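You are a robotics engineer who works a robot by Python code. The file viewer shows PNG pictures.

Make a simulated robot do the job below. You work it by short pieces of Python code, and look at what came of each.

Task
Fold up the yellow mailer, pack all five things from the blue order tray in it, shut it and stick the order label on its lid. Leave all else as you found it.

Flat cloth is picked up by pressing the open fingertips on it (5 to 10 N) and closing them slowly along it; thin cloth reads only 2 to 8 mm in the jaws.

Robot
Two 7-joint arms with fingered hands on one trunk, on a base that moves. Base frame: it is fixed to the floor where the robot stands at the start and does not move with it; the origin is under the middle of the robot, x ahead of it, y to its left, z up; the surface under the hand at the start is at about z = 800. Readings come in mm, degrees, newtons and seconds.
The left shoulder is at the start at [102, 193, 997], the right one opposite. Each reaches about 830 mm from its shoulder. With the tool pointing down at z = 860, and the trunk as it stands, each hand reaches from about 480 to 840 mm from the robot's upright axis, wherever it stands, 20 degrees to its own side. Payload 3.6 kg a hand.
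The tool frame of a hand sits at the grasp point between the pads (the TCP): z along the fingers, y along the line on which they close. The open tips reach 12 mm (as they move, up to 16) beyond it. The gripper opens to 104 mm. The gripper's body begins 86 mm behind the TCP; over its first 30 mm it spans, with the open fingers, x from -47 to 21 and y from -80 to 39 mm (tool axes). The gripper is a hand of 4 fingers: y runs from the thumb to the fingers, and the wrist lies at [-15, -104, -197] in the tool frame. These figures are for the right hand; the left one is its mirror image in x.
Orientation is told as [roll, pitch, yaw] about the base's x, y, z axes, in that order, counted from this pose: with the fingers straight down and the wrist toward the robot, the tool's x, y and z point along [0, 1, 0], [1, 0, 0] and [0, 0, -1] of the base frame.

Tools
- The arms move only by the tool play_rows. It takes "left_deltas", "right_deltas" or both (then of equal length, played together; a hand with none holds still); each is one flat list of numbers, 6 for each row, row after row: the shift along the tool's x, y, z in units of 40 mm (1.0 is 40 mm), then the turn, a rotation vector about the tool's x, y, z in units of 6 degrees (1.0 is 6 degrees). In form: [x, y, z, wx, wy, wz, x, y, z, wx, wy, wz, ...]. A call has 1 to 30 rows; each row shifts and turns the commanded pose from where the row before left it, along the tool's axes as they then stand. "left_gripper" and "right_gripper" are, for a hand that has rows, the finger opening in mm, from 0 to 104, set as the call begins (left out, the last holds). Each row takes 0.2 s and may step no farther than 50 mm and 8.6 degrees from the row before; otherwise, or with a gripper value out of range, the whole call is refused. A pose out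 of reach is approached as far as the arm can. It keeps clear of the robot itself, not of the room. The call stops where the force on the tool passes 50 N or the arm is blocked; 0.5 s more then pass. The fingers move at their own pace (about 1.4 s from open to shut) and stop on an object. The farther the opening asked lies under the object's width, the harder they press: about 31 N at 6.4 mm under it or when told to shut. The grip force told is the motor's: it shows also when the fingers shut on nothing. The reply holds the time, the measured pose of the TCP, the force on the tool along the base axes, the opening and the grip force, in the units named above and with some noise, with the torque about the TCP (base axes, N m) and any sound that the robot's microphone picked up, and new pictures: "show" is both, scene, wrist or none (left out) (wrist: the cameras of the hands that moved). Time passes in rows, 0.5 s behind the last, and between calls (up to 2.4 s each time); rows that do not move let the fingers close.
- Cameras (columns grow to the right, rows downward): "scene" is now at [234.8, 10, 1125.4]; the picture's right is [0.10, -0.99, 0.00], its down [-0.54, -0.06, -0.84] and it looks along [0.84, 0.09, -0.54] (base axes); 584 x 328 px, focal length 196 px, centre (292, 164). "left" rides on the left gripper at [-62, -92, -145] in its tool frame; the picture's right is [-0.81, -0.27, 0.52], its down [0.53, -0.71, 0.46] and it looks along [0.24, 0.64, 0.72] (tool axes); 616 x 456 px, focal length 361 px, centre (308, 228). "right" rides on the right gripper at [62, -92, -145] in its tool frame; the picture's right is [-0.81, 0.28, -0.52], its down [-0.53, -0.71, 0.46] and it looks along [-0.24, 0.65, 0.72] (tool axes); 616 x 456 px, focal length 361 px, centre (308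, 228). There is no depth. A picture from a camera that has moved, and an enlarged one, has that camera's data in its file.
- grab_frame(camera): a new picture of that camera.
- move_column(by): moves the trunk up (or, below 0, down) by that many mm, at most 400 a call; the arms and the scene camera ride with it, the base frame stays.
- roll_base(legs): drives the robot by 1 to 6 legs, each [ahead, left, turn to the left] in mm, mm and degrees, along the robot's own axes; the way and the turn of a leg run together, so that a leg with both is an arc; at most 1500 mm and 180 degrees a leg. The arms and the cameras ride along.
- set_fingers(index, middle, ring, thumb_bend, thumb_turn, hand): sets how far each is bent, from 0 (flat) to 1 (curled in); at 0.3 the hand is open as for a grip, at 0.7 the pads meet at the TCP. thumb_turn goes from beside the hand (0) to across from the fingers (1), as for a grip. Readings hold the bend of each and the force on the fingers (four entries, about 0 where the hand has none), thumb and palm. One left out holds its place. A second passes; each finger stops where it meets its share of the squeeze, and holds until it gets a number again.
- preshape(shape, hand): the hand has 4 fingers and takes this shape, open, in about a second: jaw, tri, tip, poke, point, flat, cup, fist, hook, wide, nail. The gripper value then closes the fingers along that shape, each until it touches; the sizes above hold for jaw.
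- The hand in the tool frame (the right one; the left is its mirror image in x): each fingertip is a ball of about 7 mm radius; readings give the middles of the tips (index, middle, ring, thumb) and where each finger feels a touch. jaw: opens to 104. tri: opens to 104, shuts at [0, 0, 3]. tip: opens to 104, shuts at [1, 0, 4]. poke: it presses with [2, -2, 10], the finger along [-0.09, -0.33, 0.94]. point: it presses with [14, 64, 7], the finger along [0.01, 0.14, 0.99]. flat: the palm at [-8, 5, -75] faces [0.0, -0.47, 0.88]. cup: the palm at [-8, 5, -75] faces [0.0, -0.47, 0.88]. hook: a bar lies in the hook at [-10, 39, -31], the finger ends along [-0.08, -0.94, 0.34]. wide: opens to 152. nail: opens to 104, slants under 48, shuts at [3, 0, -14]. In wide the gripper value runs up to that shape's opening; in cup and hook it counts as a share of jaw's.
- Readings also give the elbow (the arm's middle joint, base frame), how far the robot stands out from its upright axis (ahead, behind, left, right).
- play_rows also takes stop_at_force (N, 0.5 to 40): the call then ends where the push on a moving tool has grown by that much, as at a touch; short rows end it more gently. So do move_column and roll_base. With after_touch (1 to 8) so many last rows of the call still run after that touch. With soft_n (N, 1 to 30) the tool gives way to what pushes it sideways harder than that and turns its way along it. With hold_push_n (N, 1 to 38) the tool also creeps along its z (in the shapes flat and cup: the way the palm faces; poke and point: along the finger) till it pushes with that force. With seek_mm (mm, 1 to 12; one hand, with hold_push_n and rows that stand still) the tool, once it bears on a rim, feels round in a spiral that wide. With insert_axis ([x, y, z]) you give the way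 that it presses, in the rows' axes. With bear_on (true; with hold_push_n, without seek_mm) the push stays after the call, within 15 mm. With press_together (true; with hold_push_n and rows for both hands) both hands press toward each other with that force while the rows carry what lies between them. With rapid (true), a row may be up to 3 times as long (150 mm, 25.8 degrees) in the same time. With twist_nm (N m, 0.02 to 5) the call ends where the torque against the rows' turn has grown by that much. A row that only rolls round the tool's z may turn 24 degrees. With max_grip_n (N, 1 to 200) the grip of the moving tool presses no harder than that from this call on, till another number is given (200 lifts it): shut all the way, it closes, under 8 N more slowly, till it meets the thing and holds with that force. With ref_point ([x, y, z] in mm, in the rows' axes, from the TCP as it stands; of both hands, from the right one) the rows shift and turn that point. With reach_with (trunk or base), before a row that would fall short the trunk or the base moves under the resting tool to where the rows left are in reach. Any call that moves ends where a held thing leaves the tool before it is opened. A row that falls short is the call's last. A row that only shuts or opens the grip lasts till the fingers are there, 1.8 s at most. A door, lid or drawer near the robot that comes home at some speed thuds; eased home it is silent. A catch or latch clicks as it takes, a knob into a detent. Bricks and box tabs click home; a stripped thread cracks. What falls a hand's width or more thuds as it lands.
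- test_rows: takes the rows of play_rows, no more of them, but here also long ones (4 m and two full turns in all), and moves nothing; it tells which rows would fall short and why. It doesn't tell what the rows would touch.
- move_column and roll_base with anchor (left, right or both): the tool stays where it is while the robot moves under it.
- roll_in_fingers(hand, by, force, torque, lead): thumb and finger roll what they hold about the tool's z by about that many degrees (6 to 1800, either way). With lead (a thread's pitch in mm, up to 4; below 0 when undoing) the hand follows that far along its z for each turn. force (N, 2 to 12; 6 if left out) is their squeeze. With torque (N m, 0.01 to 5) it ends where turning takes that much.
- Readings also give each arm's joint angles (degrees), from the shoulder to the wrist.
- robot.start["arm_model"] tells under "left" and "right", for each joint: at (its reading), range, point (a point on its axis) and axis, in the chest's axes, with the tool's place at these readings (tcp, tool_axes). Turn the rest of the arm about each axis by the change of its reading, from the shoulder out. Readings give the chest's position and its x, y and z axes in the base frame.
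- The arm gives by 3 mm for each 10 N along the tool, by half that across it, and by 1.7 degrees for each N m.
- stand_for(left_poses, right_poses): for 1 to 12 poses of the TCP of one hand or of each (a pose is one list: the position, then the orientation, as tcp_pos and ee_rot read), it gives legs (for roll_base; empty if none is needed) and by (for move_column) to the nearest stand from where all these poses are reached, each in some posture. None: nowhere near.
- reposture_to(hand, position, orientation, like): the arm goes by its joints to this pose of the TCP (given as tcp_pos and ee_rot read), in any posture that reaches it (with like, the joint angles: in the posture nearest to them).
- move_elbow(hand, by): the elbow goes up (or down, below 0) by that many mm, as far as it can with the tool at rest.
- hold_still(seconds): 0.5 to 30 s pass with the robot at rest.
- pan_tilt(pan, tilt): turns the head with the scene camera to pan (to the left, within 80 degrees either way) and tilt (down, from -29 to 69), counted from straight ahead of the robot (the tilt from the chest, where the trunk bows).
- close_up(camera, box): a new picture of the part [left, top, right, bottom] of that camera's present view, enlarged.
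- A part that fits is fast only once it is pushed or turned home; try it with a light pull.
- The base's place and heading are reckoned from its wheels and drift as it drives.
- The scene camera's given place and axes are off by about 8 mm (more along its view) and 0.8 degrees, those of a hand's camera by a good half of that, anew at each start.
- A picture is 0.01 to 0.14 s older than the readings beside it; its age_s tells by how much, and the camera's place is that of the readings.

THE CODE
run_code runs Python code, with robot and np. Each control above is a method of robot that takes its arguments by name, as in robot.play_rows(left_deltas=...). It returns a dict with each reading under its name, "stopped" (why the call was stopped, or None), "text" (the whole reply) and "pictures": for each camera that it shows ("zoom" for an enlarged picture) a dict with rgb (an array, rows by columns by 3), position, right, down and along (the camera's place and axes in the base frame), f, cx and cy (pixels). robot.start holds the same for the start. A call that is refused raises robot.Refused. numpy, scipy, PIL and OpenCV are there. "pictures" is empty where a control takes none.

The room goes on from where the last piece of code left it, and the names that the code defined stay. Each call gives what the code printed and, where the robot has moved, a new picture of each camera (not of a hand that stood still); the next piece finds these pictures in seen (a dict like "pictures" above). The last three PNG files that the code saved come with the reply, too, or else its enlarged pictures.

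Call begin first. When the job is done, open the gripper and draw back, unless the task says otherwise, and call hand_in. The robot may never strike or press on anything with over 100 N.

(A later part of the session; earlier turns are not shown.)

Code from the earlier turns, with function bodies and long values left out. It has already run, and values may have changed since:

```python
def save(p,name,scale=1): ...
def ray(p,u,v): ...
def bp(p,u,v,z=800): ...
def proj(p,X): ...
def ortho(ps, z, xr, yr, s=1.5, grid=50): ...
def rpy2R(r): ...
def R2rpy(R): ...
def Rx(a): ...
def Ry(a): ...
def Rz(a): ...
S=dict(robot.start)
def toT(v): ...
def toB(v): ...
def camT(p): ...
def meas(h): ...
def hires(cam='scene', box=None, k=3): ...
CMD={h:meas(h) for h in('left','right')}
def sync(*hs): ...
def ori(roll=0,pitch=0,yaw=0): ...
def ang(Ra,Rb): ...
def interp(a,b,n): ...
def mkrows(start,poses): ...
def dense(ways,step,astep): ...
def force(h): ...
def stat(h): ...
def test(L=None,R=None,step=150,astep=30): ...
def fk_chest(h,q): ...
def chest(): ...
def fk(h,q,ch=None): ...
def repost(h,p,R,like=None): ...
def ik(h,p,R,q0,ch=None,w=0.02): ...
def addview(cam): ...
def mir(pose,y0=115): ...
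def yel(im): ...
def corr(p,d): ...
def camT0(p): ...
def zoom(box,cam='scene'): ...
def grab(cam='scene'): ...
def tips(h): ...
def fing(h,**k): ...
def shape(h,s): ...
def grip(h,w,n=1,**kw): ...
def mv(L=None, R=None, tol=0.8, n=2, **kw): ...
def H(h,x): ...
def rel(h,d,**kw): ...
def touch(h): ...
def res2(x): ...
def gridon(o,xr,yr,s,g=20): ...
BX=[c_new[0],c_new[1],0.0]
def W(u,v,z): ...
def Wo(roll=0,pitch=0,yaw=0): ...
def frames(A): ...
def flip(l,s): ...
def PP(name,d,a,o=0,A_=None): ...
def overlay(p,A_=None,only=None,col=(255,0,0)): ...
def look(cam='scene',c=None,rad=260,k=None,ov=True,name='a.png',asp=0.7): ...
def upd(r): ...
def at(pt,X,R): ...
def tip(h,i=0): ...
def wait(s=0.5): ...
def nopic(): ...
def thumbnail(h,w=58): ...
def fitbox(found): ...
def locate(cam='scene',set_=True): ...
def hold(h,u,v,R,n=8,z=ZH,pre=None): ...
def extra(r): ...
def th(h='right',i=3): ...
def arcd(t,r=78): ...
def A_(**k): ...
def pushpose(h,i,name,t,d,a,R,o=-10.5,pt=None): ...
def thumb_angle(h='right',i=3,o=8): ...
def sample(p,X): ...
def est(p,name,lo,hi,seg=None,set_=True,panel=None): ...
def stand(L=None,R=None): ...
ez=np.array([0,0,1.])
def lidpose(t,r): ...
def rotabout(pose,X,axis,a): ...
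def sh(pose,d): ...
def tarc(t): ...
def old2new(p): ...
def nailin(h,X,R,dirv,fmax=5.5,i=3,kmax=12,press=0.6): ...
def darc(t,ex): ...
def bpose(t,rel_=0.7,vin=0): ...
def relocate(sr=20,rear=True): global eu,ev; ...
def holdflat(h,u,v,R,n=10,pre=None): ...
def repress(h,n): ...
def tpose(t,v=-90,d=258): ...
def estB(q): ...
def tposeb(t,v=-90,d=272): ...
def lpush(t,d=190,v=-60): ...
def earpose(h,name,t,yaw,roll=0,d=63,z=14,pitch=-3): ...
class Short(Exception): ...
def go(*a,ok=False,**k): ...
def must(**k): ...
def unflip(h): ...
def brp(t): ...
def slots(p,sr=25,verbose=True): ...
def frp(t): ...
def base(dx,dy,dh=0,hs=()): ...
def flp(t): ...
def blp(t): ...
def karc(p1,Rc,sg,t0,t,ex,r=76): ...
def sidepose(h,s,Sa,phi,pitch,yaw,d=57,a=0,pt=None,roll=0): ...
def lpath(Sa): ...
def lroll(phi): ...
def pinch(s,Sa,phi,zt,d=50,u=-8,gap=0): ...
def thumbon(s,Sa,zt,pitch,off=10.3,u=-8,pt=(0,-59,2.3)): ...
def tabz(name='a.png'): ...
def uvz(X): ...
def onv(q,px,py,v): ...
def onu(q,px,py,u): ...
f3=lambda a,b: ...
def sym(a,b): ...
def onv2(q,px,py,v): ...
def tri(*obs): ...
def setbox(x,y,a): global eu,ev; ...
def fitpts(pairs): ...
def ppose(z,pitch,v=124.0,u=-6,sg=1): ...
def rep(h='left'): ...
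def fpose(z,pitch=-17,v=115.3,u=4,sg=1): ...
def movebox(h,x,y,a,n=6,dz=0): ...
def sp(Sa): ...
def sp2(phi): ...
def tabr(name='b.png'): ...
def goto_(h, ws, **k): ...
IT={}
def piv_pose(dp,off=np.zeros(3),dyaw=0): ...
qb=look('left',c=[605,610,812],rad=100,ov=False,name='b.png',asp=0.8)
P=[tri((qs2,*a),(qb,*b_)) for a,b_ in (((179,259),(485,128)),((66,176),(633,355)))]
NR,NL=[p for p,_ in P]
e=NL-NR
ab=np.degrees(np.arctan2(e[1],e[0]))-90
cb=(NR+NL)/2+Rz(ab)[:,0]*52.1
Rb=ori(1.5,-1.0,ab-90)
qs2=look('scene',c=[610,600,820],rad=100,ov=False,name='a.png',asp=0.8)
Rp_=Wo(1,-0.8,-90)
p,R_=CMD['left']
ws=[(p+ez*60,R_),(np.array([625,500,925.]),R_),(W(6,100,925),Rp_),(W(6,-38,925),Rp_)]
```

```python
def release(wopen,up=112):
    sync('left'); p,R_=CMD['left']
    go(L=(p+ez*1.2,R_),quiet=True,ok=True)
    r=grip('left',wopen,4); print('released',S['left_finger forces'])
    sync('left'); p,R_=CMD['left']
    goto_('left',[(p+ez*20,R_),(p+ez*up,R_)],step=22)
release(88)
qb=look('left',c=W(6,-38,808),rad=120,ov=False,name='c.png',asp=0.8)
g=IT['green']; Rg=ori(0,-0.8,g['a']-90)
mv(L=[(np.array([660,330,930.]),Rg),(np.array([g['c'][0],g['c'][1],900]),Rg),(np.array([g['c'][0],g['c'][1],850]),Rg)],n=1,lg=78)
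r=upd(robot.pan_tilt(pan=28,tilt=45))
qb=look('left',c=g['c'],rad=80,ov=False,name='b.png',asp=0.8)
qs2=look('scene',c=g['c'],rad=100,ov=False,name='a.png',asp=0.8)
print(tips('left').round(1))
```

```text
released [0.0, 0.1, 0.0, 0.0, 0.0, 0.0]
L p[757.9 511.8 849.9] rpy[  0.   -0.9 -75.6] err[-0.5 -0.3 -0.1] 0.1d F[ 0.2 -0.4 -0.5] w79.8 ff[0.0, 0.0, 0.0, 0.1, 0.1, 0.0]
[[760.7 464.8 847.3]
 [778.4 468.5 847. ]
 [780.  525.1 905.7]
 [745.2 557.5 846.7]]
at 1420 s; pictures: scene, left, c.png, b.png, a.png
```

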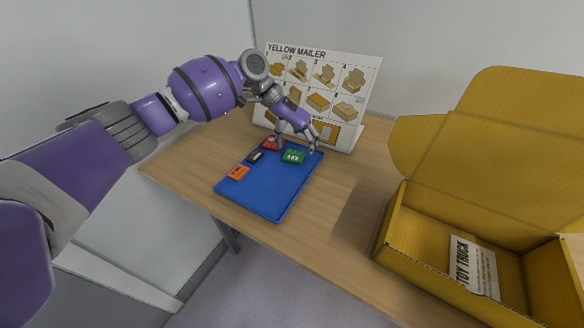

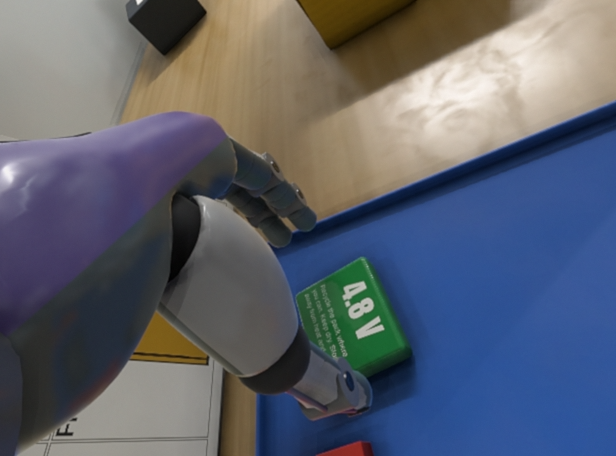

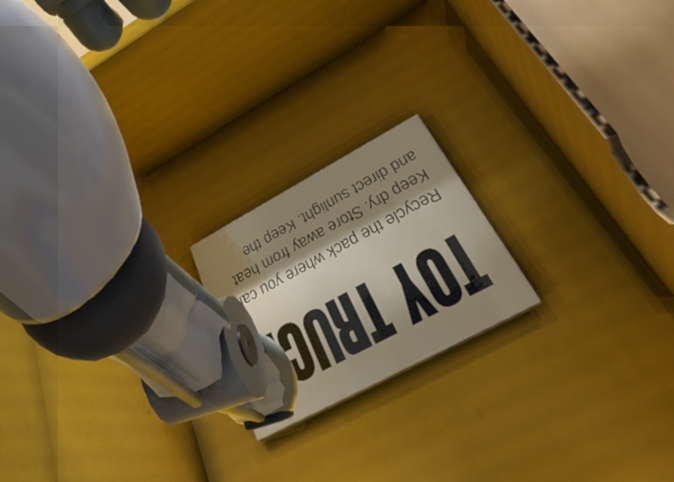

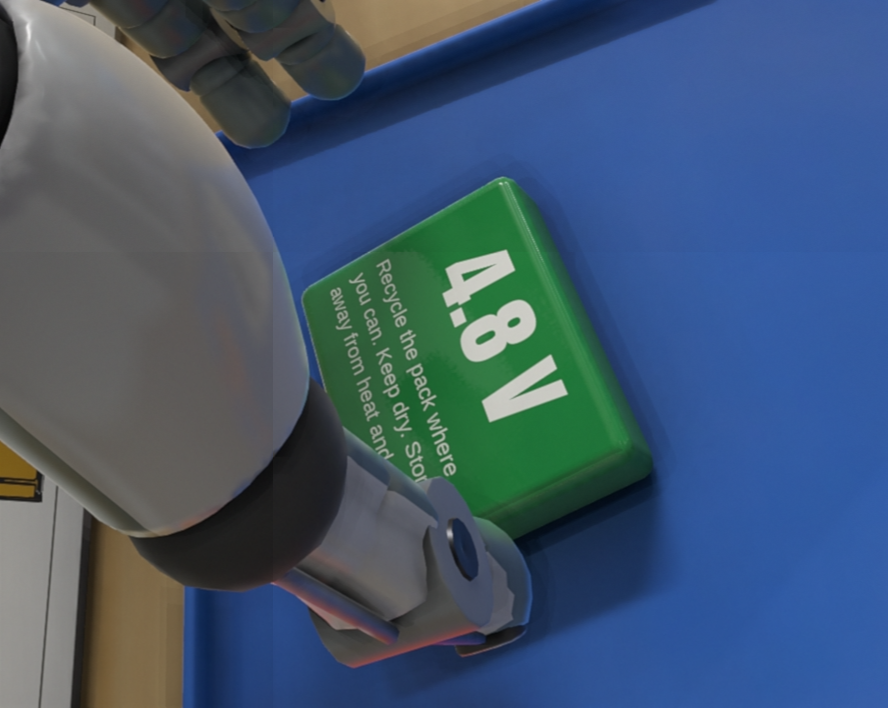

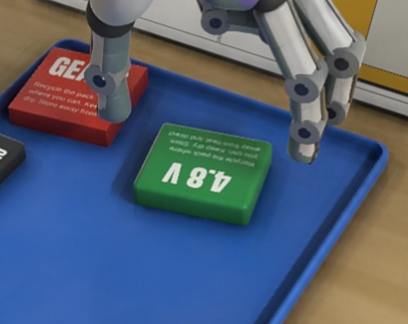

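```python
cs=[bp(qb,*x,817) for x in ((299,292),(510,174),(632,455))]; cg=(cs[0]+cs[2])/2; print(cg,np.linalg.norm(cs[0]-cs[1]),np.linalg.norm(cs[2]-cs[1]))
def pick(c,Rg,wclose,n=12,zt=822,back=0.6,test_s=1.5):
    mv(L=(np.array([c[0],c[1],zt]),Rg),n=2,step=8,stop_at_force=3)
    rel('left',[0,0,-(zt-811)],step=1,stop_at_force=2,quiet=True); print('down',tips('left')[:,2].round(1),S['left_finger forces'],S.get('left_touch'))
    if max(tips('left')[[0,1,3],2])>814.5: print('!! high'); return False
    sync('left'); p,R_=CMD['left']; go(L=(p+ez*back,R_),keep=True,quiet=True)
    r=grip('left',wclose,6,max_grip_n=n); print(stat('left'),S.get('left_touch'))
    p,R_=CMD['left']
    r=go(L=(p+ez*12,R_),keep=True,step=4,ok=True); print(S.get('left_touch'))
    wait(test_s); print(S['left_grip_width'],S['left_finger forces'],S.get('left_touch'),force('left'))
    return S['left_finger forces'][4]>3
ok=pick(cg,Rg,40)
qs2=look('scene',c=g['c'],rad=100,ov=False,name='a.png',asp=0.8)
```

```text
[758.7 513.6 817. ] 49.47973527068825 56.57385159626438
L p[759.9 512.7 819.6] rpy[ -0.3  -0.6 -75.7] err[ 1.3 -0.9 -2.4] 0.4d F[0.6 0.4 0.2] w79.8 ff[0.0, 0.1, 0.1, 0.1, 0.0, 0.0]
  >> stopped in row 6 (left hand): FORCE
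down [812.9 812.4 871.4 812.7] [0.0, 0.1, 0.1, 0.0, 0.1, 0.0] None
L p[759.  514.1 816.3] rpy[ -0.2  -0.6 -75.7] err[-1.7  1.1 -0.4] 0.1d F[ 0.5 -0.8  0.5] w51.1 ff[5.5, 6.4, 0.0, 0.0, 12.4, 0.0] [[-9.1, 26.0, 4.3], [8.7, 26.3, 4.3], None, [-1.2, -31.9, 2.6]]
L p[760.  512.4 827.1] rpy[ -0.3  -0.6 -75.7] err[-0.7 -0.7 -1.6] 0.0d F[ 0.2  0.4 -1.3] w50.9 ff[5.4, 6.6, 0.1, 0.0, 12.1, 0.0]
[[-9.1, 25.0, 4.0], [8.9, 25.7, 3.0], None, [0.1, -32.0, 2.8]]
50.9 [5.5, 6.6, 0.0, 0.1, 12.1, 0.0] [[-9.3, 26.2, 3.8], [8.9, 26.0, 4.5], None, [0.0, -31.8, 3.5]] [-0.4 -0.2 -0.4]
at 1432 s; pictures: scene, left, a.png
```

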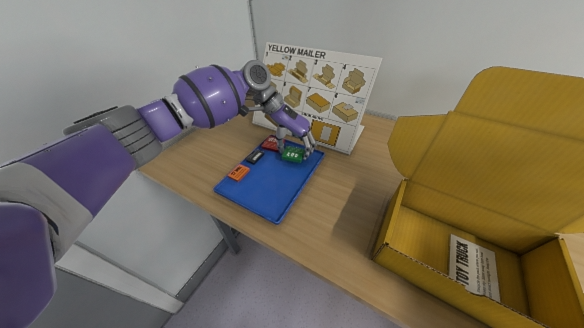

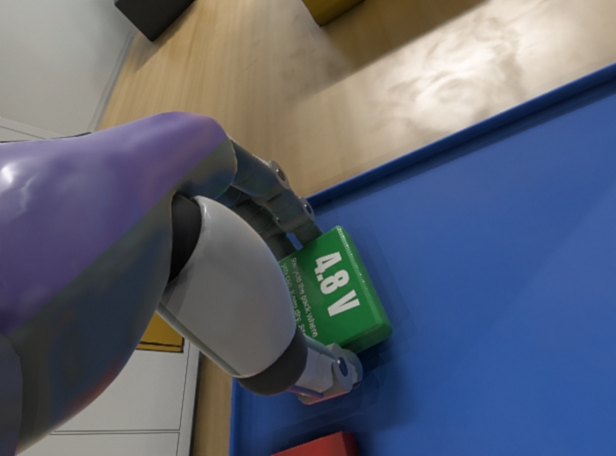

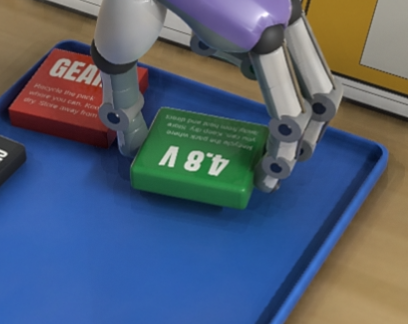

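```python
def place(u,v,zt,Rp_,wopen,via=(640,420)):
    p,R_=CMD['left']
    ws=[(p+ez*50,R_),(np.array([min(p[0],700),p[1]-20,925.]),R_),(np.array([via[0],via[1],928.]),Rp_),(W(u,v,928),Rp_)]
    t=robot.pan_tilt(pan=-5,tilt=52); upd(t)
    r=go(L=ws,step=30); print(S['left_finger forces'])
    mv(L=(W(u,v,zt+10),Rp_),step=15,n=1,stop_at_force=4)
    rel('left',[0,0,-16],step=1.2,stop_at_force=2); print([uvz(t) for t in tips('left')])
    release(wopen)
place(27,47,816,Wo(0,-0.6,-90),66)
q=look('scene',c=W(0,0,850),rad=220,ov=False,name='a.png')
qb=look('left',c=W(6,10,808),rad=140,ov=False,name='c.png',asp=0.8)
```

```text
L p[682.1 156.4 929.8] rpy[  0.   -0.5 -92.4] err[-0.3 -2.   1.8] 0.1d F[-0.6 -0.2 -1.1] w50.8 ff[5.6, 6.3, 0.0, 0.1, 11.8, 0.0]
[5.6, 6.3, 0.0, 0.1, 11.8, 0.0]
L p[681.  158.3 826.7] rpy[ -0.   -0.8 -92.3] err[-1.3 -0.   0.7] 0.3d F[-0.8  0.1 -1.3] w50.8 ff[5.6, 6.2, 0.0, 0.0, 11.8, 0.0]
  >> stopped in row 12 (left hand): FORCE
L p[682.6 158.  815.8] rpy[ -0.   -0.8 -92.3] err[ 1.6 -0.3  5.1] 0.0d F[-0.2 -0.1  0.1] w50.8 ff[5.5, 6.8, 0.1, 0.0, 13.1, 0.0]
[array([ 17.9,  17.2, 812. ]), array([ 36.3,  16.4, 813.2]), array([ 52.4,  51.9, 882.5]), array([ 27.2,  84. , 812.9])]
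released [0.0, 0.1, 0.0, 0.0, 0.1, 0.1]
at 1453 s; pictures: scene, left, a.png, c.png
```

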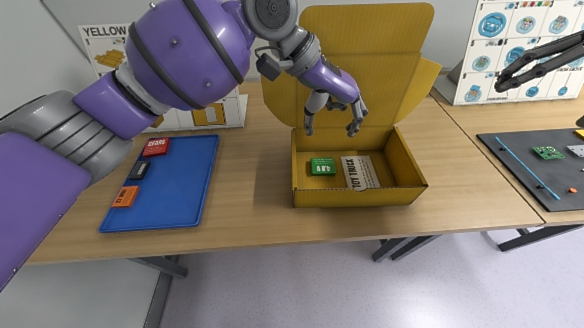

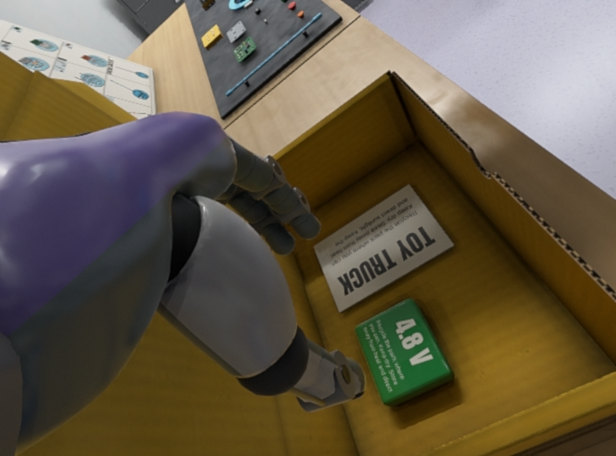

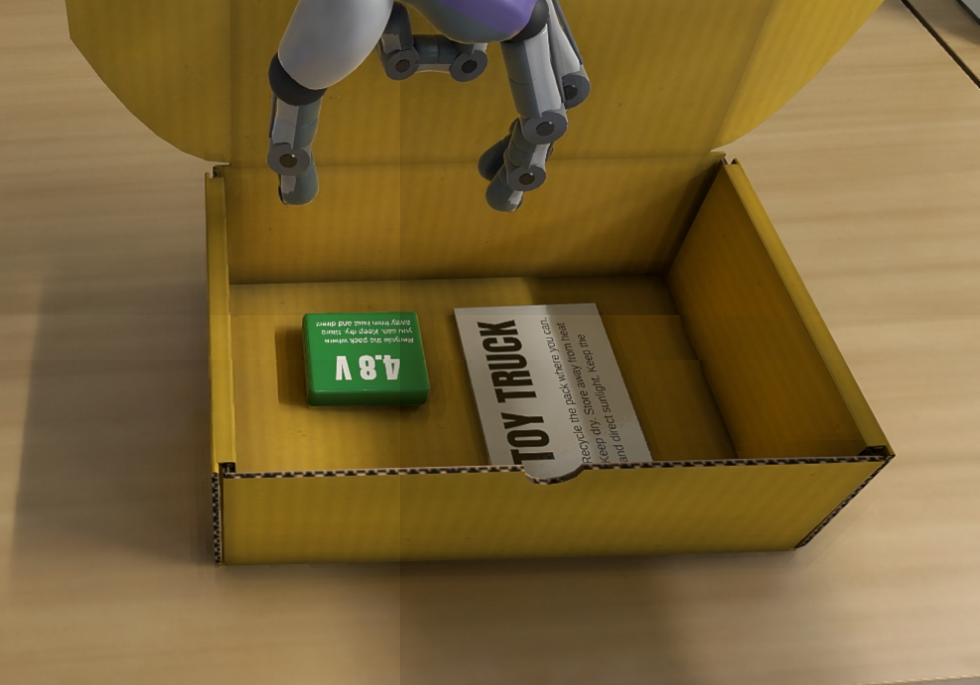

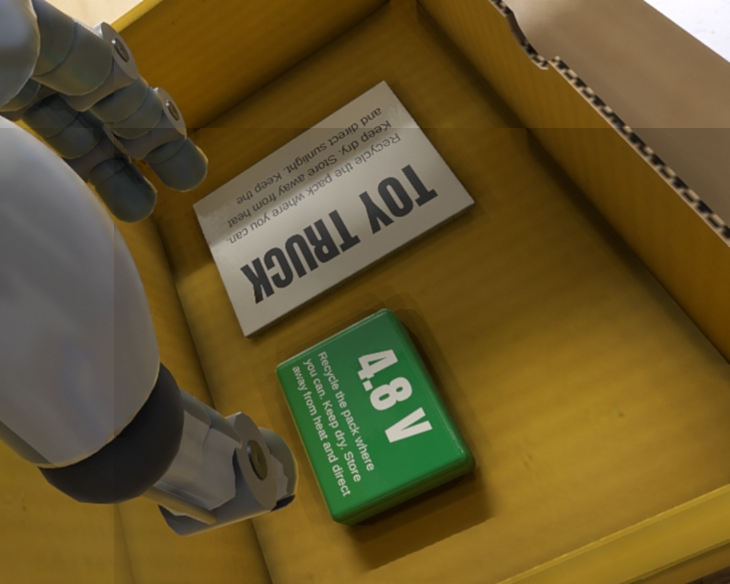

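```python
Rc_=ori(0,-0.6,0)
r=upd(robot.pan_tilt(pan=30,tilt=45))
mv(L=[(np.array([650,330,930.]),ori(0,0,-70)),(np.array([690,500,920.]),ori(0,0,-60))],n=0,lg=62)
qs2=look('scene',c=[700,600,812],rad=130,ov=False,name='a.png',asp=0.8)
mv(L=[(np.array([660,690,910.]),ori(0,0,-60))],n=0)
qb=look('left',c=[700,600,812],rad=130,ov=False,name='b.png',asp=0.7)
qs2=look('scene',c=[700,600,812],rad=130,ov=False,name='a.png',asp=0.8)
```

```text
L p[688.5 500.  921. ] rpy[ -0.1   0.4 -60.1] err[-1.5 -0.   1. ] 0.4d F[-0.3 -0.4  0.2] w63.9 ff[0.0, 0.0, 0.0, 0.0, 0.0, 0.0]
L p[662.3 687.1 909.3] rpy[  0.2  -0.2 -60.2] err[ 2.3 -2.9 -0.7] 0.3d F[0.5 0.3 0.4] w63.9 ff[0.0, 0.1, 0.1, 0.1, 0.0, 0.0]
at 1462 s; pictures: scene, left, b.png, a.png
```

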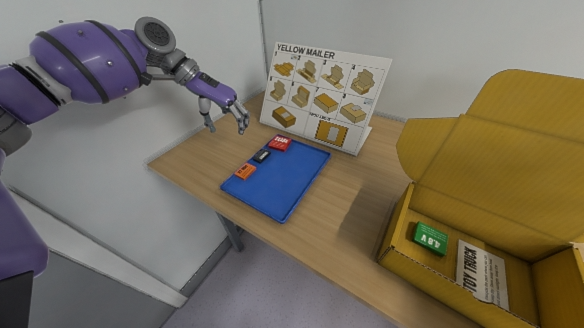

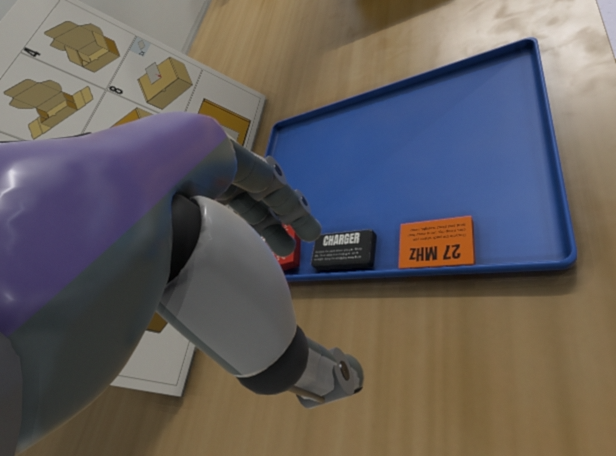

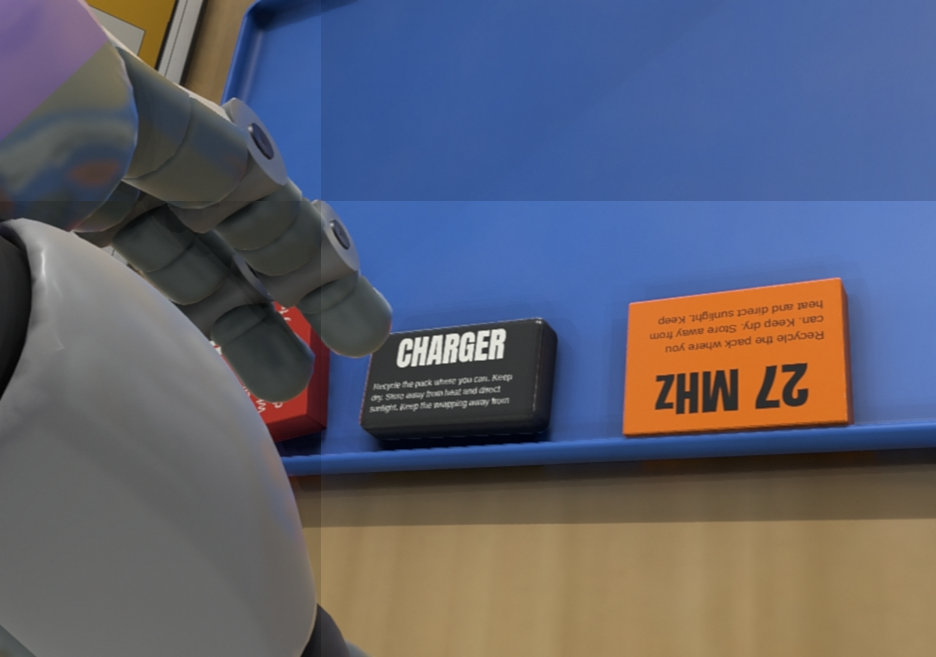

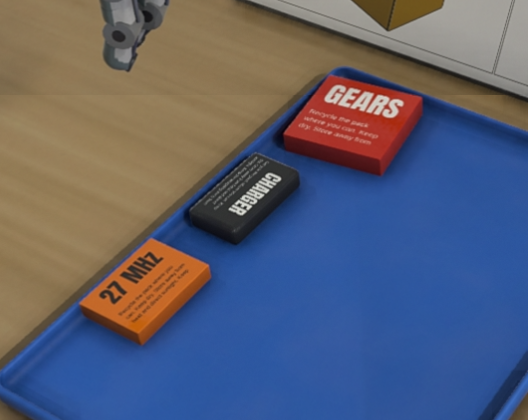

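```python
ch=[bp(qb,*x,814.3) for x in ((360,424),(545,420),(548,317))]; og=[bp(qb,*x,811.7) for x in ((623,435),(849,422),(840,278),(628,303))]
print(np.round(ch,1),np.round(og,1),bp(qb,307,424,815.4).round(1),'rim in',bp(qb,500,445,812.5).round(1))
print([(p.round(1),r_[0]) for p,r_ in [tri((qs2,*a),(qb,*b_)) for a,b_ in (((139,336),(840,278)),((80,305),(849,422)),((210,265),(628,303)),((283,138),(307,424)))]])
ft=np.array(S['left_fingertips']); print(ft); nopic()
```

```text
[[729.4 627.3 814.3]
 [674.1 629.8 814.3]
 [675.7 600.4 814.3]] [[654.6 633.9 811.7]
 [604.2 633.9 811.7]
 [604.7 597.8 811.7]
 [655.1 597.6 811.7]] [746.9 626.6 815.4] rim in [686.7 635.1 812.5]
[(array([604.6, 598.6, 813.3]), np.float64(0.2)), (array([604.6, 634.3, 813.4]), np.float64(0.6)), (array([654.6, 598.7, 814.1]), np.float64(0.4)), (array([748.7, 625.6, 813.2]), np.float64(0.2))]
[[ -8.9  38.4   4.3]
 [  9.3  39.9   3.5]
 [ 24.7  -7.7 -56.2]
 [  0.  -39.    3.3]]
at 1462 s; pictures: a.png
```

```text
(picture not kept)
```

```python
mv(L=[(np.array([690,630,890.]),ori(0,0,-30)),(np.array([702.5,613.8,850.]),Rc_)],n=1,lg=59); print(S['left_fingertips'])
ok=pick([702.5,613.8],Rc_,38,n=10,zt=828)
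qb=look('left',c=[700,612,825],rad=80,ov=False,name='b.png',asp=0.8)
qs2=look('scene',c=[700,600,815],rad=110,ov=False,name='a.png',asp=0.8)
```

```text
L p[702.1 614.1 849.7] rpy[ 0.  -0.7 -0. ] err[-0.4  0.3 -0.3] 0.1d F[ 0.8 -0.4  0.4] w59.3 ff[0.0, 0.1, 0.0, 0.1, 0.0, 0.1]
[[-9.7, 35.0, 3.8], [9.6, 35.2, 4.0], [24.7, -7.7, -56.2], [-0.5, -37.2, 3.6]]
L p[701.5 612.3 826.5] rpy[-0.1 -0.1  0.1] err[-1.  -1.5 -1.5] 0.5d F[-0.2 -0.5  1.3] w59.3 ff[0.0, 0.0, 0.0, 0.0, 0.0, 0.0]
  >> stopped in row 13 (left hand): FORCE
down [812.5 812.8 872.3 812.9] [0.0, 0.0, 0.0, 0.0, 0.4, 0.0] [None, None, None, [-4.4, -42.7, 11.9]]
L p[700.1 611.6 816.2] rpy[-0.1 -0.1  0.1] err[ 0.  -0.1 -0.6] 0.0d F[-0.1  0.6 -0.3] w48.9 ff[4.7, 5.0, 0.0, 0.0, 10.1, 0.0] [[-8.6, 25.9, 4.3], [7.9, 26.8, 3.9], None, [-0.3, -28.5, 2.4]]
L p[700.8 610.9 826.6] rpy[-0.1 -0.1  0.1] err[ 0.8 -0.8 -2.2] 0.0d F[-0.4  0.4  0.3] w48.7 ff[4.7, 5.1, 0.0, 0.1, 9.7, 0.0]
[[-8.1, 26.9, 3.8], [7.6, 26.5, 4.2], None, [0.3, -27.3, 3.6]]
48.7 [4.7, 5.0, 0.1, 0.1, 9.6, 0.1] [[-8.4, 26.6, 4.2], [7.9, 26.9, 3.6], None, [-0.1, -27.1, 2.7]] [-0.2  0.1  1.1]
at 1477 s; pictures: scene, left, b.png, a.png
```

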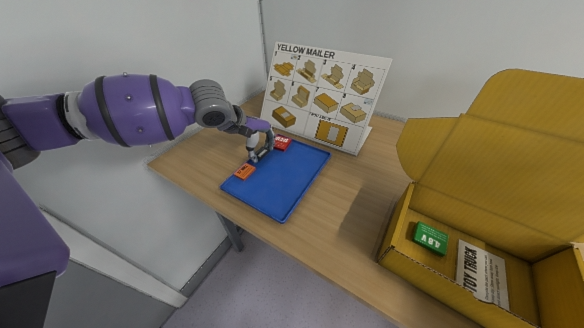

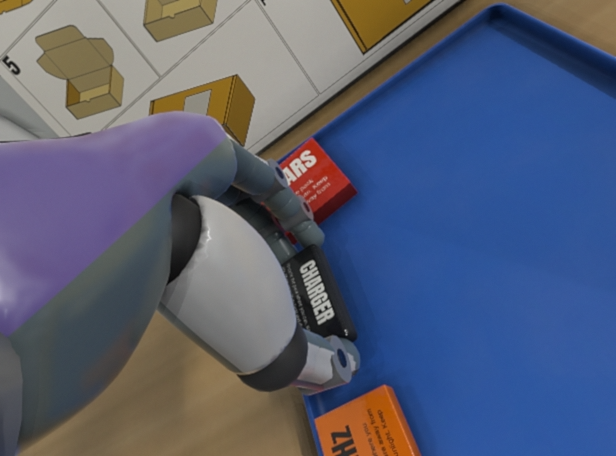

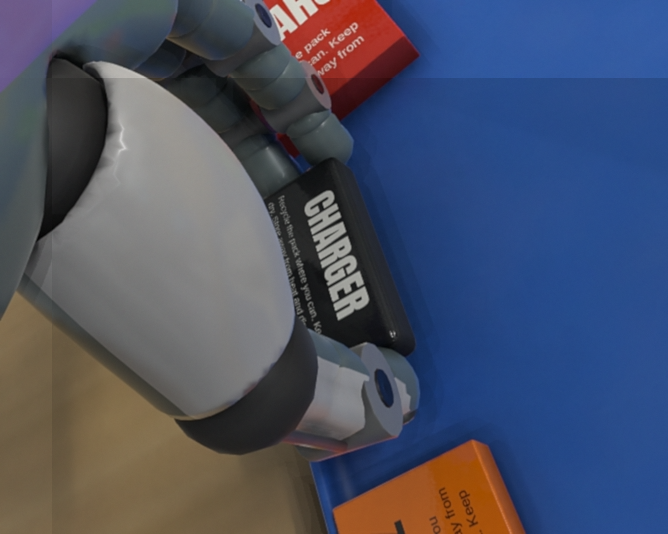

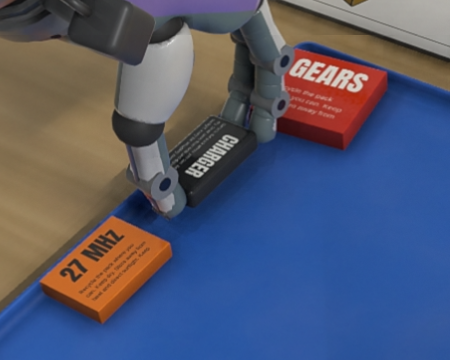

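```python
place(26,-38,821,Wo(0,-0.4,-90),62)
q=look('scene',c=W(0,0,850),rad=220,ov=False,name='a.png')
r=upd(robot.pan_tilt(pan=30,tilt=45))
mv(L=[(np.array([650,330,930.]),ori(0,0,-70)),(np.array([640,560,900.]),ori(0,0,-20)),(np.array([629.6,613.8,850.]),Rc_)],n=1,lg=64)
qb=look('left',c=[630,612,812],rad=70,ov=False,name='b.png',asp=0.8)
```

```text
L p[677.3  72.5 928.1] rpy[  0.   -0.1 -92.4] err[-0.4 -1.   0.1] 0.3d F[ 0.1 -0.7  0.1] w48.0 ff[4.9, 4.4, 0.1, 0.0, 9.3, 0.0]
[4.9, 4.4, 0.1, 0.0, 9.3, 0.0]
L p[677.   72.6 830.3] rpy[  0.   -0.6 -92.5] err[-0.7 -0.8 -0.7] 0.2d F[-1.  -0.2  0.1] w48.4 ff[5.0, 4.8, 0.1, 0.1, 9.7, 0.2]
  >> stopped in row 13 (left hand): FORCE
L p[676.7  74.4 819.3] rpy[  0.   -0.6 -92.5] err[-0.4  1.8  5. ] 0.0d F[-0.3 -0.1  0.1] w48.4 ff[5.0, 4.9, 0.1, 0.0, 10.4, 0.0]
[array([ 17. , -69.1, 815.4]), array([ 34.1, -68. , 815.8]), array([ 50. , -31.7, 885.2]), array([ 25.4,  -4.1, 816.2])]
released [0.0, 0.1, 0.1, 0.0, 0.1, 0.0]
L p[630.  614.4 848.7] rpy[ 0.  -0.7 -0.2] err[ 0.4  0.6 -1.3] 0.2d F[-0.2 -0.4 -0.7] w63.4 ff[0.1, 0.1, 0.0, 0.0, 0.1, 0.1]
at 1506 s; pictures: scene, left, a.png, b.png
```

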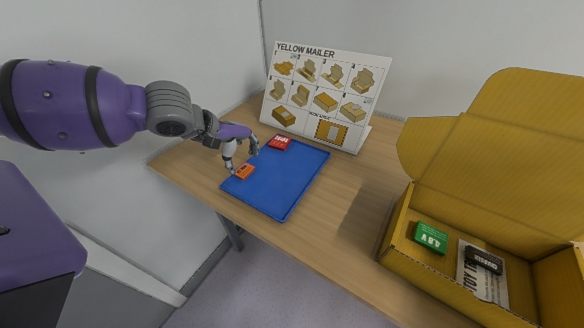

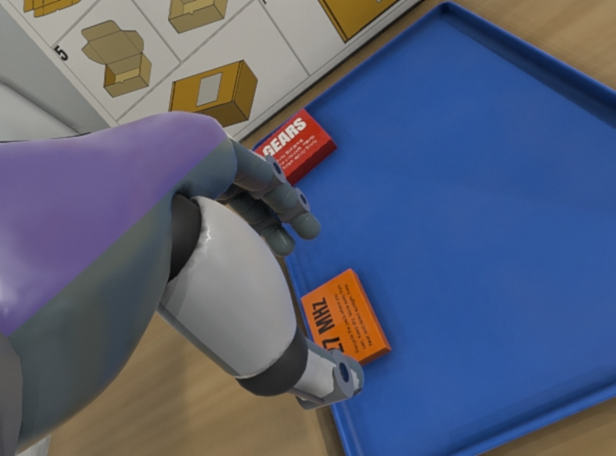

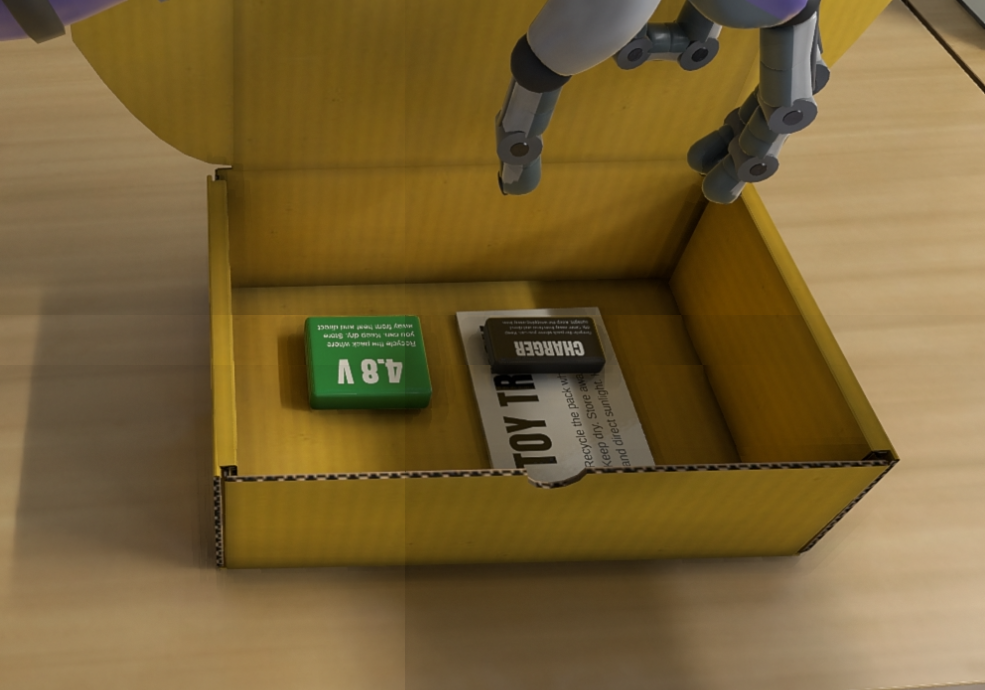

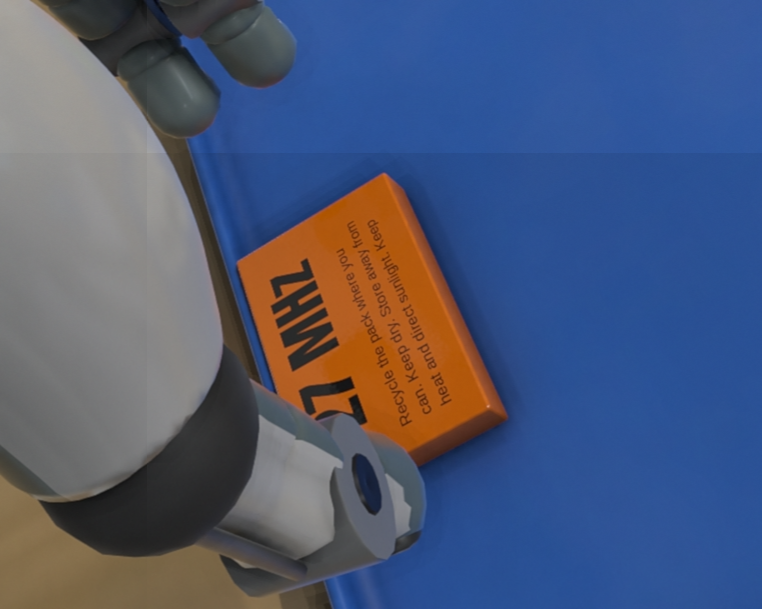

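```python
cs=[bp(qb,*x,812) for x in ((236,260),(385,173),(487,407))]; co=(cs[0]+cs[2])/2; print(co)
ok=pick([co[0],co[1]-1.0],Rc_,35,n=8,zt=824,back=-0.5,test_s=2)
wait(2); print(S['left_grip_width'],S['left_finger forces'],S.get('left_touch'),S['left_fingertips'])
qb=look('left',c=[630,612,822],rad=70,ov=False,name='b.png',asp=0.8)
```

```text
[629.8 619.6 812. ]
L p[631.1 617.3 825.1] rpy[-0.3 -0.8  0.1] err[ 1.3 -1.3  1.1] 0.4d F[-0.1  0.6 -0.2] w63.4 ff[0.0, 0.1, 0.0, 0.1, 0.0, 0.1]
  >> stopped in row 11 (left hand): FORCE
down [813.4 813.5 871.2 812.6] [0.1, 0.1, 0.0, 0.0, 0.5, 0.0] [None, None, None, [-4.3, -45.6, 11.4]]
L p[630.8 618.4 817.3] rpy[-0.4 -0.8  0.1] err[0.  0.  0.8] 0.1d F[-1.   0.6  1.3] w44.3 ff[4.4, 3.7, 0.1, 0.1, 8.4, 0.0] [[-8.8, 24.4, 3.5], [8.0, 23.4, 3.3], None, [-0.1, -26.9, 3.5]]
L p[631.7 618.6 827.5] rpy[-0.4 -0.8  0.1] err[ 1.   0.2 -1. ] 0.1d F[ 0.  -0.2  0.2] w44.3 ff[4.4, 3.7, 0.0, 0.0, 8.0, 0.0]
[[-10.5, 23.6, 4.2], [7.9, 24.6, 3.2], None, [0.3, -25.6, 2.9]]
44.3 [4.4, 3.7, 0.1, 0.0, 8.1, 0.0] [[-7.8, 23.8, 4.1], [8.0, 24.2, 3.6], None, [0.2, -26.6, 2.9]] [ 0.5  0.5 -0.2]
44.3 [4.4, 3.7, 0.0, 0.1, 8.1, 0.0] [[-9.2, 24.2, 3.2], [8.1, 24.8, 4.4], None, [0.2, -25.8, 2.5]] [[-8.2, 27.9, 4.2], [7.6, 28.7, 3.2], [24.7, -4.9, -64.6], [-0.1, -32.4, 2.9]]
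at 1521 s; pictures: scene, left, b.png
```

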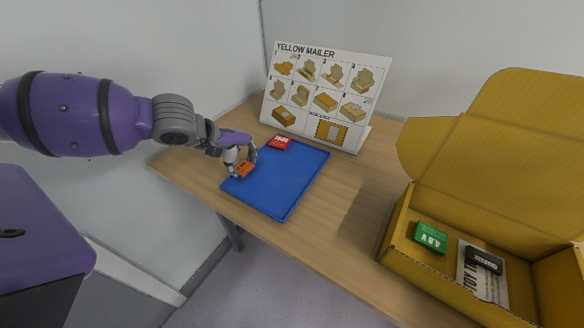

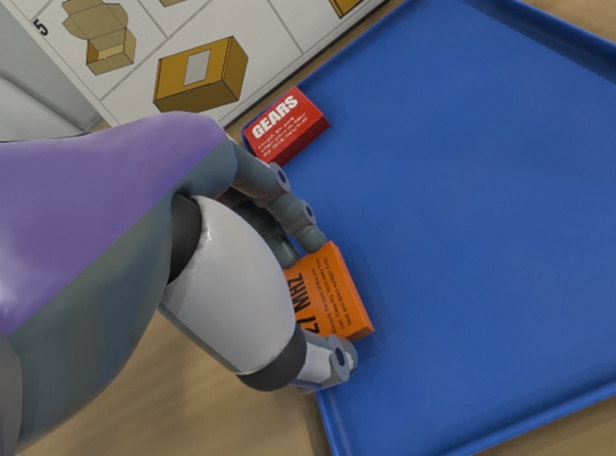

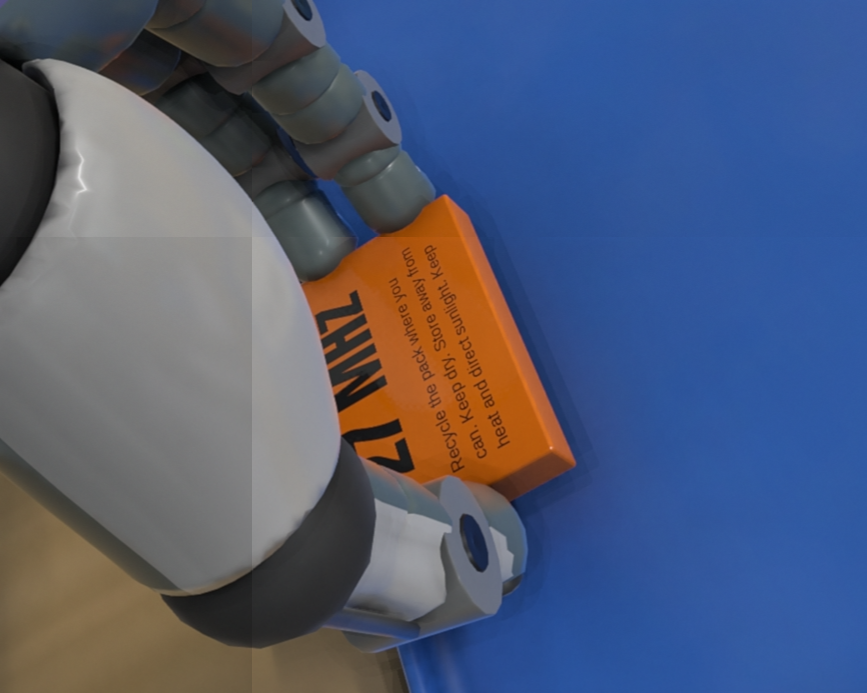

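```python
place(-20,-38,821,Wo(0,-0.4,-90),58)
q=look('scene',c=W(0,0,850),rad=220,ov=False,name='a.png')
r=upd(robot.pan_tilt(pan=28,tilt=42))
mv(L=[(np.array([650,330,930.]),ori(0,0,-70)),(np.array([700,560,900.]),ori(0,0,-20)),(np.array([720,600,880.]),Rc_)],n=1,lg=64)
qb=look('left',c=[780,602,815],rad=70,ov=False,name='b.png',asp=0.8)
qs2=look('scene',c=[780,600,815],rad=90,ov=False,name='c.png',asp=0.8)
```

```text
L p[631.7  76.1 925.2] rpy[ -0.3  -0.2 -92.5] err[-0.1  0.7 -2.8] 0.4d F[-0.4  0.   0. ] w43.8 ff[4.1, 3.9, 0.0, 0.1, 7.8, 0.0]
[4.1, 3.9, 0.0, 0.1, 7.8, 0.0]
L p[631.1  75.3 832.3] rpy[  0.2  -0.5 -92.5] err[-0.6 -0.2  1.3] 0.2d F[0.3 0.3 1. ] w43.8 ff[4.2, 4.0, 0.0, 0.1, 8.2, 0.0]
  >> stopped in row 14 (left hand): FORCE
L p[633.3  74.4 819.3] rpy[  0.2  -0.4 -92.5] err[ 2.1 -0.9  3. ] 0.1d F[0.1 0.4 0. ] w43.9 ff[4.1, 4.0, 0.1, 0.0, 8.3, 0.1]
[array([-26.7, -66.9, 815.3]), array([ -9.6, -67.4, 815.4]), array([  6.5, -34.9, 884.6]), array([-18.7,  -7.1, 815.1])]
released [0.0, 0.0, 0.0, 0.0, 0.1, 0.0]
L p[720.  599.7 880.7] rpy[-0.2 -0.5  0.1] err[ 0.  -0.3  0.7] 0.2d F[-0.7  0.   0.5] w63.8 ff[0.0, 0.1, 0.0, 0.0, 0.0, 0.0]
at 1551 s; pictures: scene, left, a.png, b.png, c.png
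```

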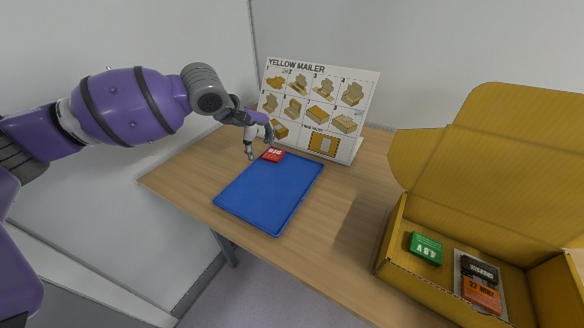

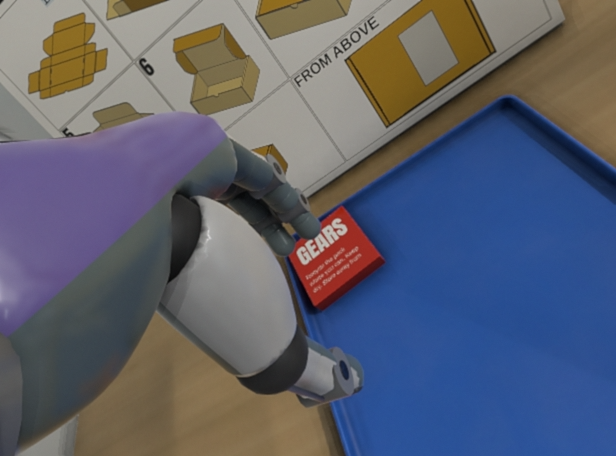

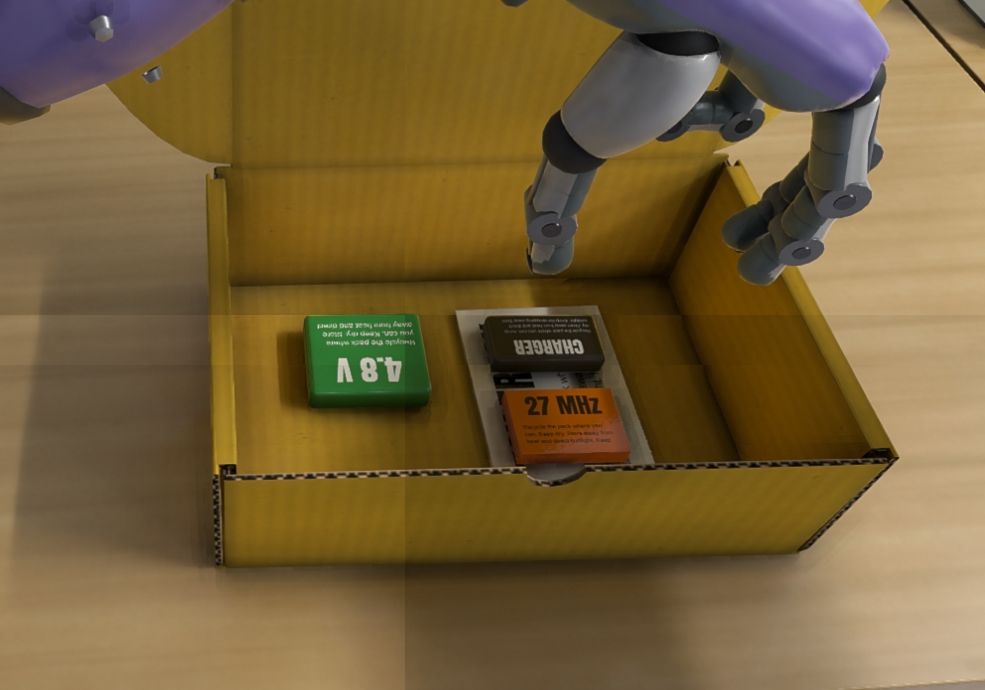

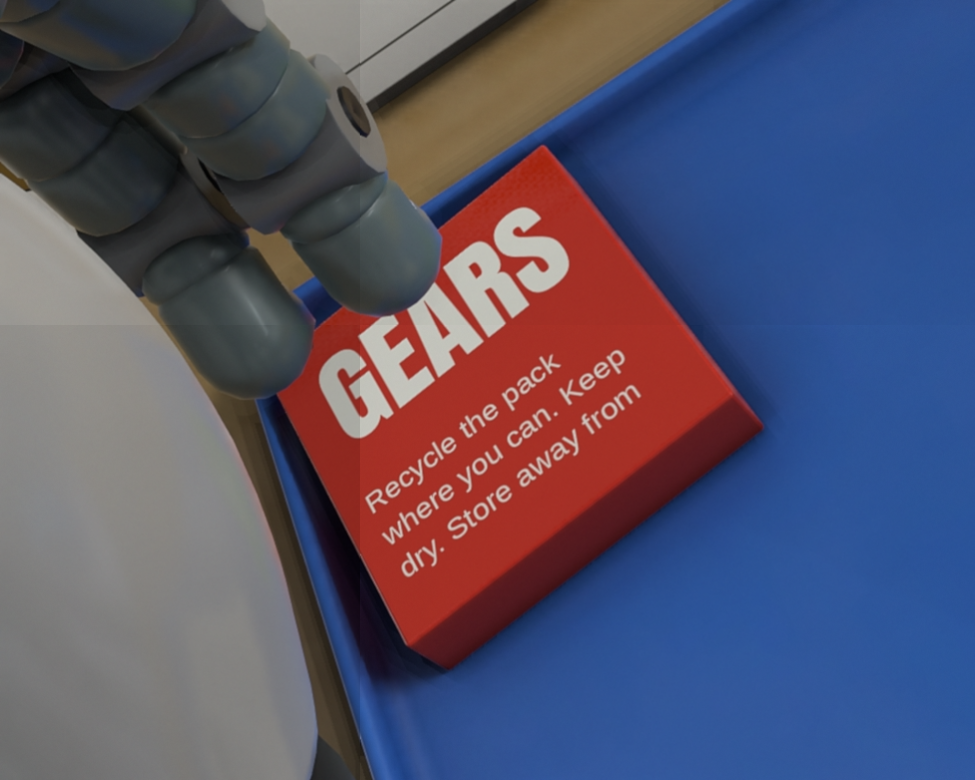

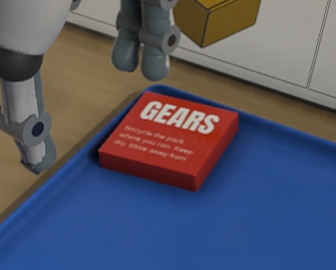

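```python
P=[tri((qs2,*a),(qb,*b_)) for a,b_ in (((240,112),(543,145)),((195,176),(733,393)),((98,151),(408,644)))]
print([(p.round(1),r_[0]) for p,r_ in P])
cs=[bp(qb,*x,816) for x in ((543,145),(733,393),(408,644))]; cg=(cs[0]+cs[2])/2; e=cs[0]-cs[1]; ag=np.degrees(np.arctan2(e[1],e[0])); print(cg,ag,np.linalg.norm(e))
ft=np.array(S['left_fingertips']); tf=(ft[0]+ft[1])/2; Rg=ori(0,-0.5,ag); fx=Rz(ag)[:,0]; fy=Rz(ag)[:,1]
F0=np.array([cg[0],cg[1],0])+fx*(np.linalg.norm(e)/2+6)+fy*6
mv(L=[at(tf,F0+ez*860,Rg),at(tf,F0+ez*831,Rg)],n=2,step=10,stop_at_force=3)
rel('left',[0,0,-14],step=1,stop_at_force=1.5,quiet=True); print(tips('left').round(1),S.get('left_touch'),S['left_finger forces'])
sync('left'); p,R_=CMD['left']; p=p+ez*0.5
for d in (6,15,30,45):
    r=go(L=(p-fx*d,R_),keep=True,step=3,quiet=True,ok=True); print(d,tips('left')[:2,2].round(1),S['left_finger forces'],force('left'))
qb=look('left',c=[745,595,815],rad=70,ov=False,name='b.png',asp=0.8)
qs2=look('scene',c=[750,595,815],rad=90,ov=False,name='c.png',asp=0.8)
```

```text
[(array([815.6, 579. , 814.5]), np.float64(0.5)), (array([759.1, 571.4, 815.1]), np.float64(0.2)), (array([750.9, 626.3, 815.9]), np.float64(0.3))]
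[782.4 602.4 816. ] 7.914147749181545 55.387238028440755
L p[776.2 608.2 835.1] rpy[-0.2 -0.7  8.1] err[ 0.3  0.1 -0.1] 0.3d F[-0.4 -0.1  0.1] w63.8 ff[0.0, 0.0, 0.0, 0.1, 0.0, 0.1]
  >> stopped in row 13 (left hand): FORCE
[[817.3 604.  818.8]
 [814.1 621.5 818.7]
 [765.1 631.1 877.6]
 [737.8 602.1 819. ]] [[-13.6, 42.2, 12.0], None, None, None] [0.5, 0.0, 0.1, 0.0, 0.0, 0.1]
6 [818.7 818.6] [0.2, 0.2, 0.0, 0.1, 0.1, 0.0] [-0.2 -0.5  0.6]
15 [819.2 819.1] [0.1, 0.1, 0.0, 0.0, 0.0, 0.0] [-0.1 -0.1 -0.4]
30 [819.4 819.3] [0.1, 0.0, 0.1, 0.0, 0.0, 0.0] [-0.4  0.5 -0.1]
45 [819.8 819.7] [0.1, 0.0, 0.0, 0.1, 0.0, 0.0] [0.6 0.  0.8]
at 1566 s; pictures: scene, left, b.png, c.png
```

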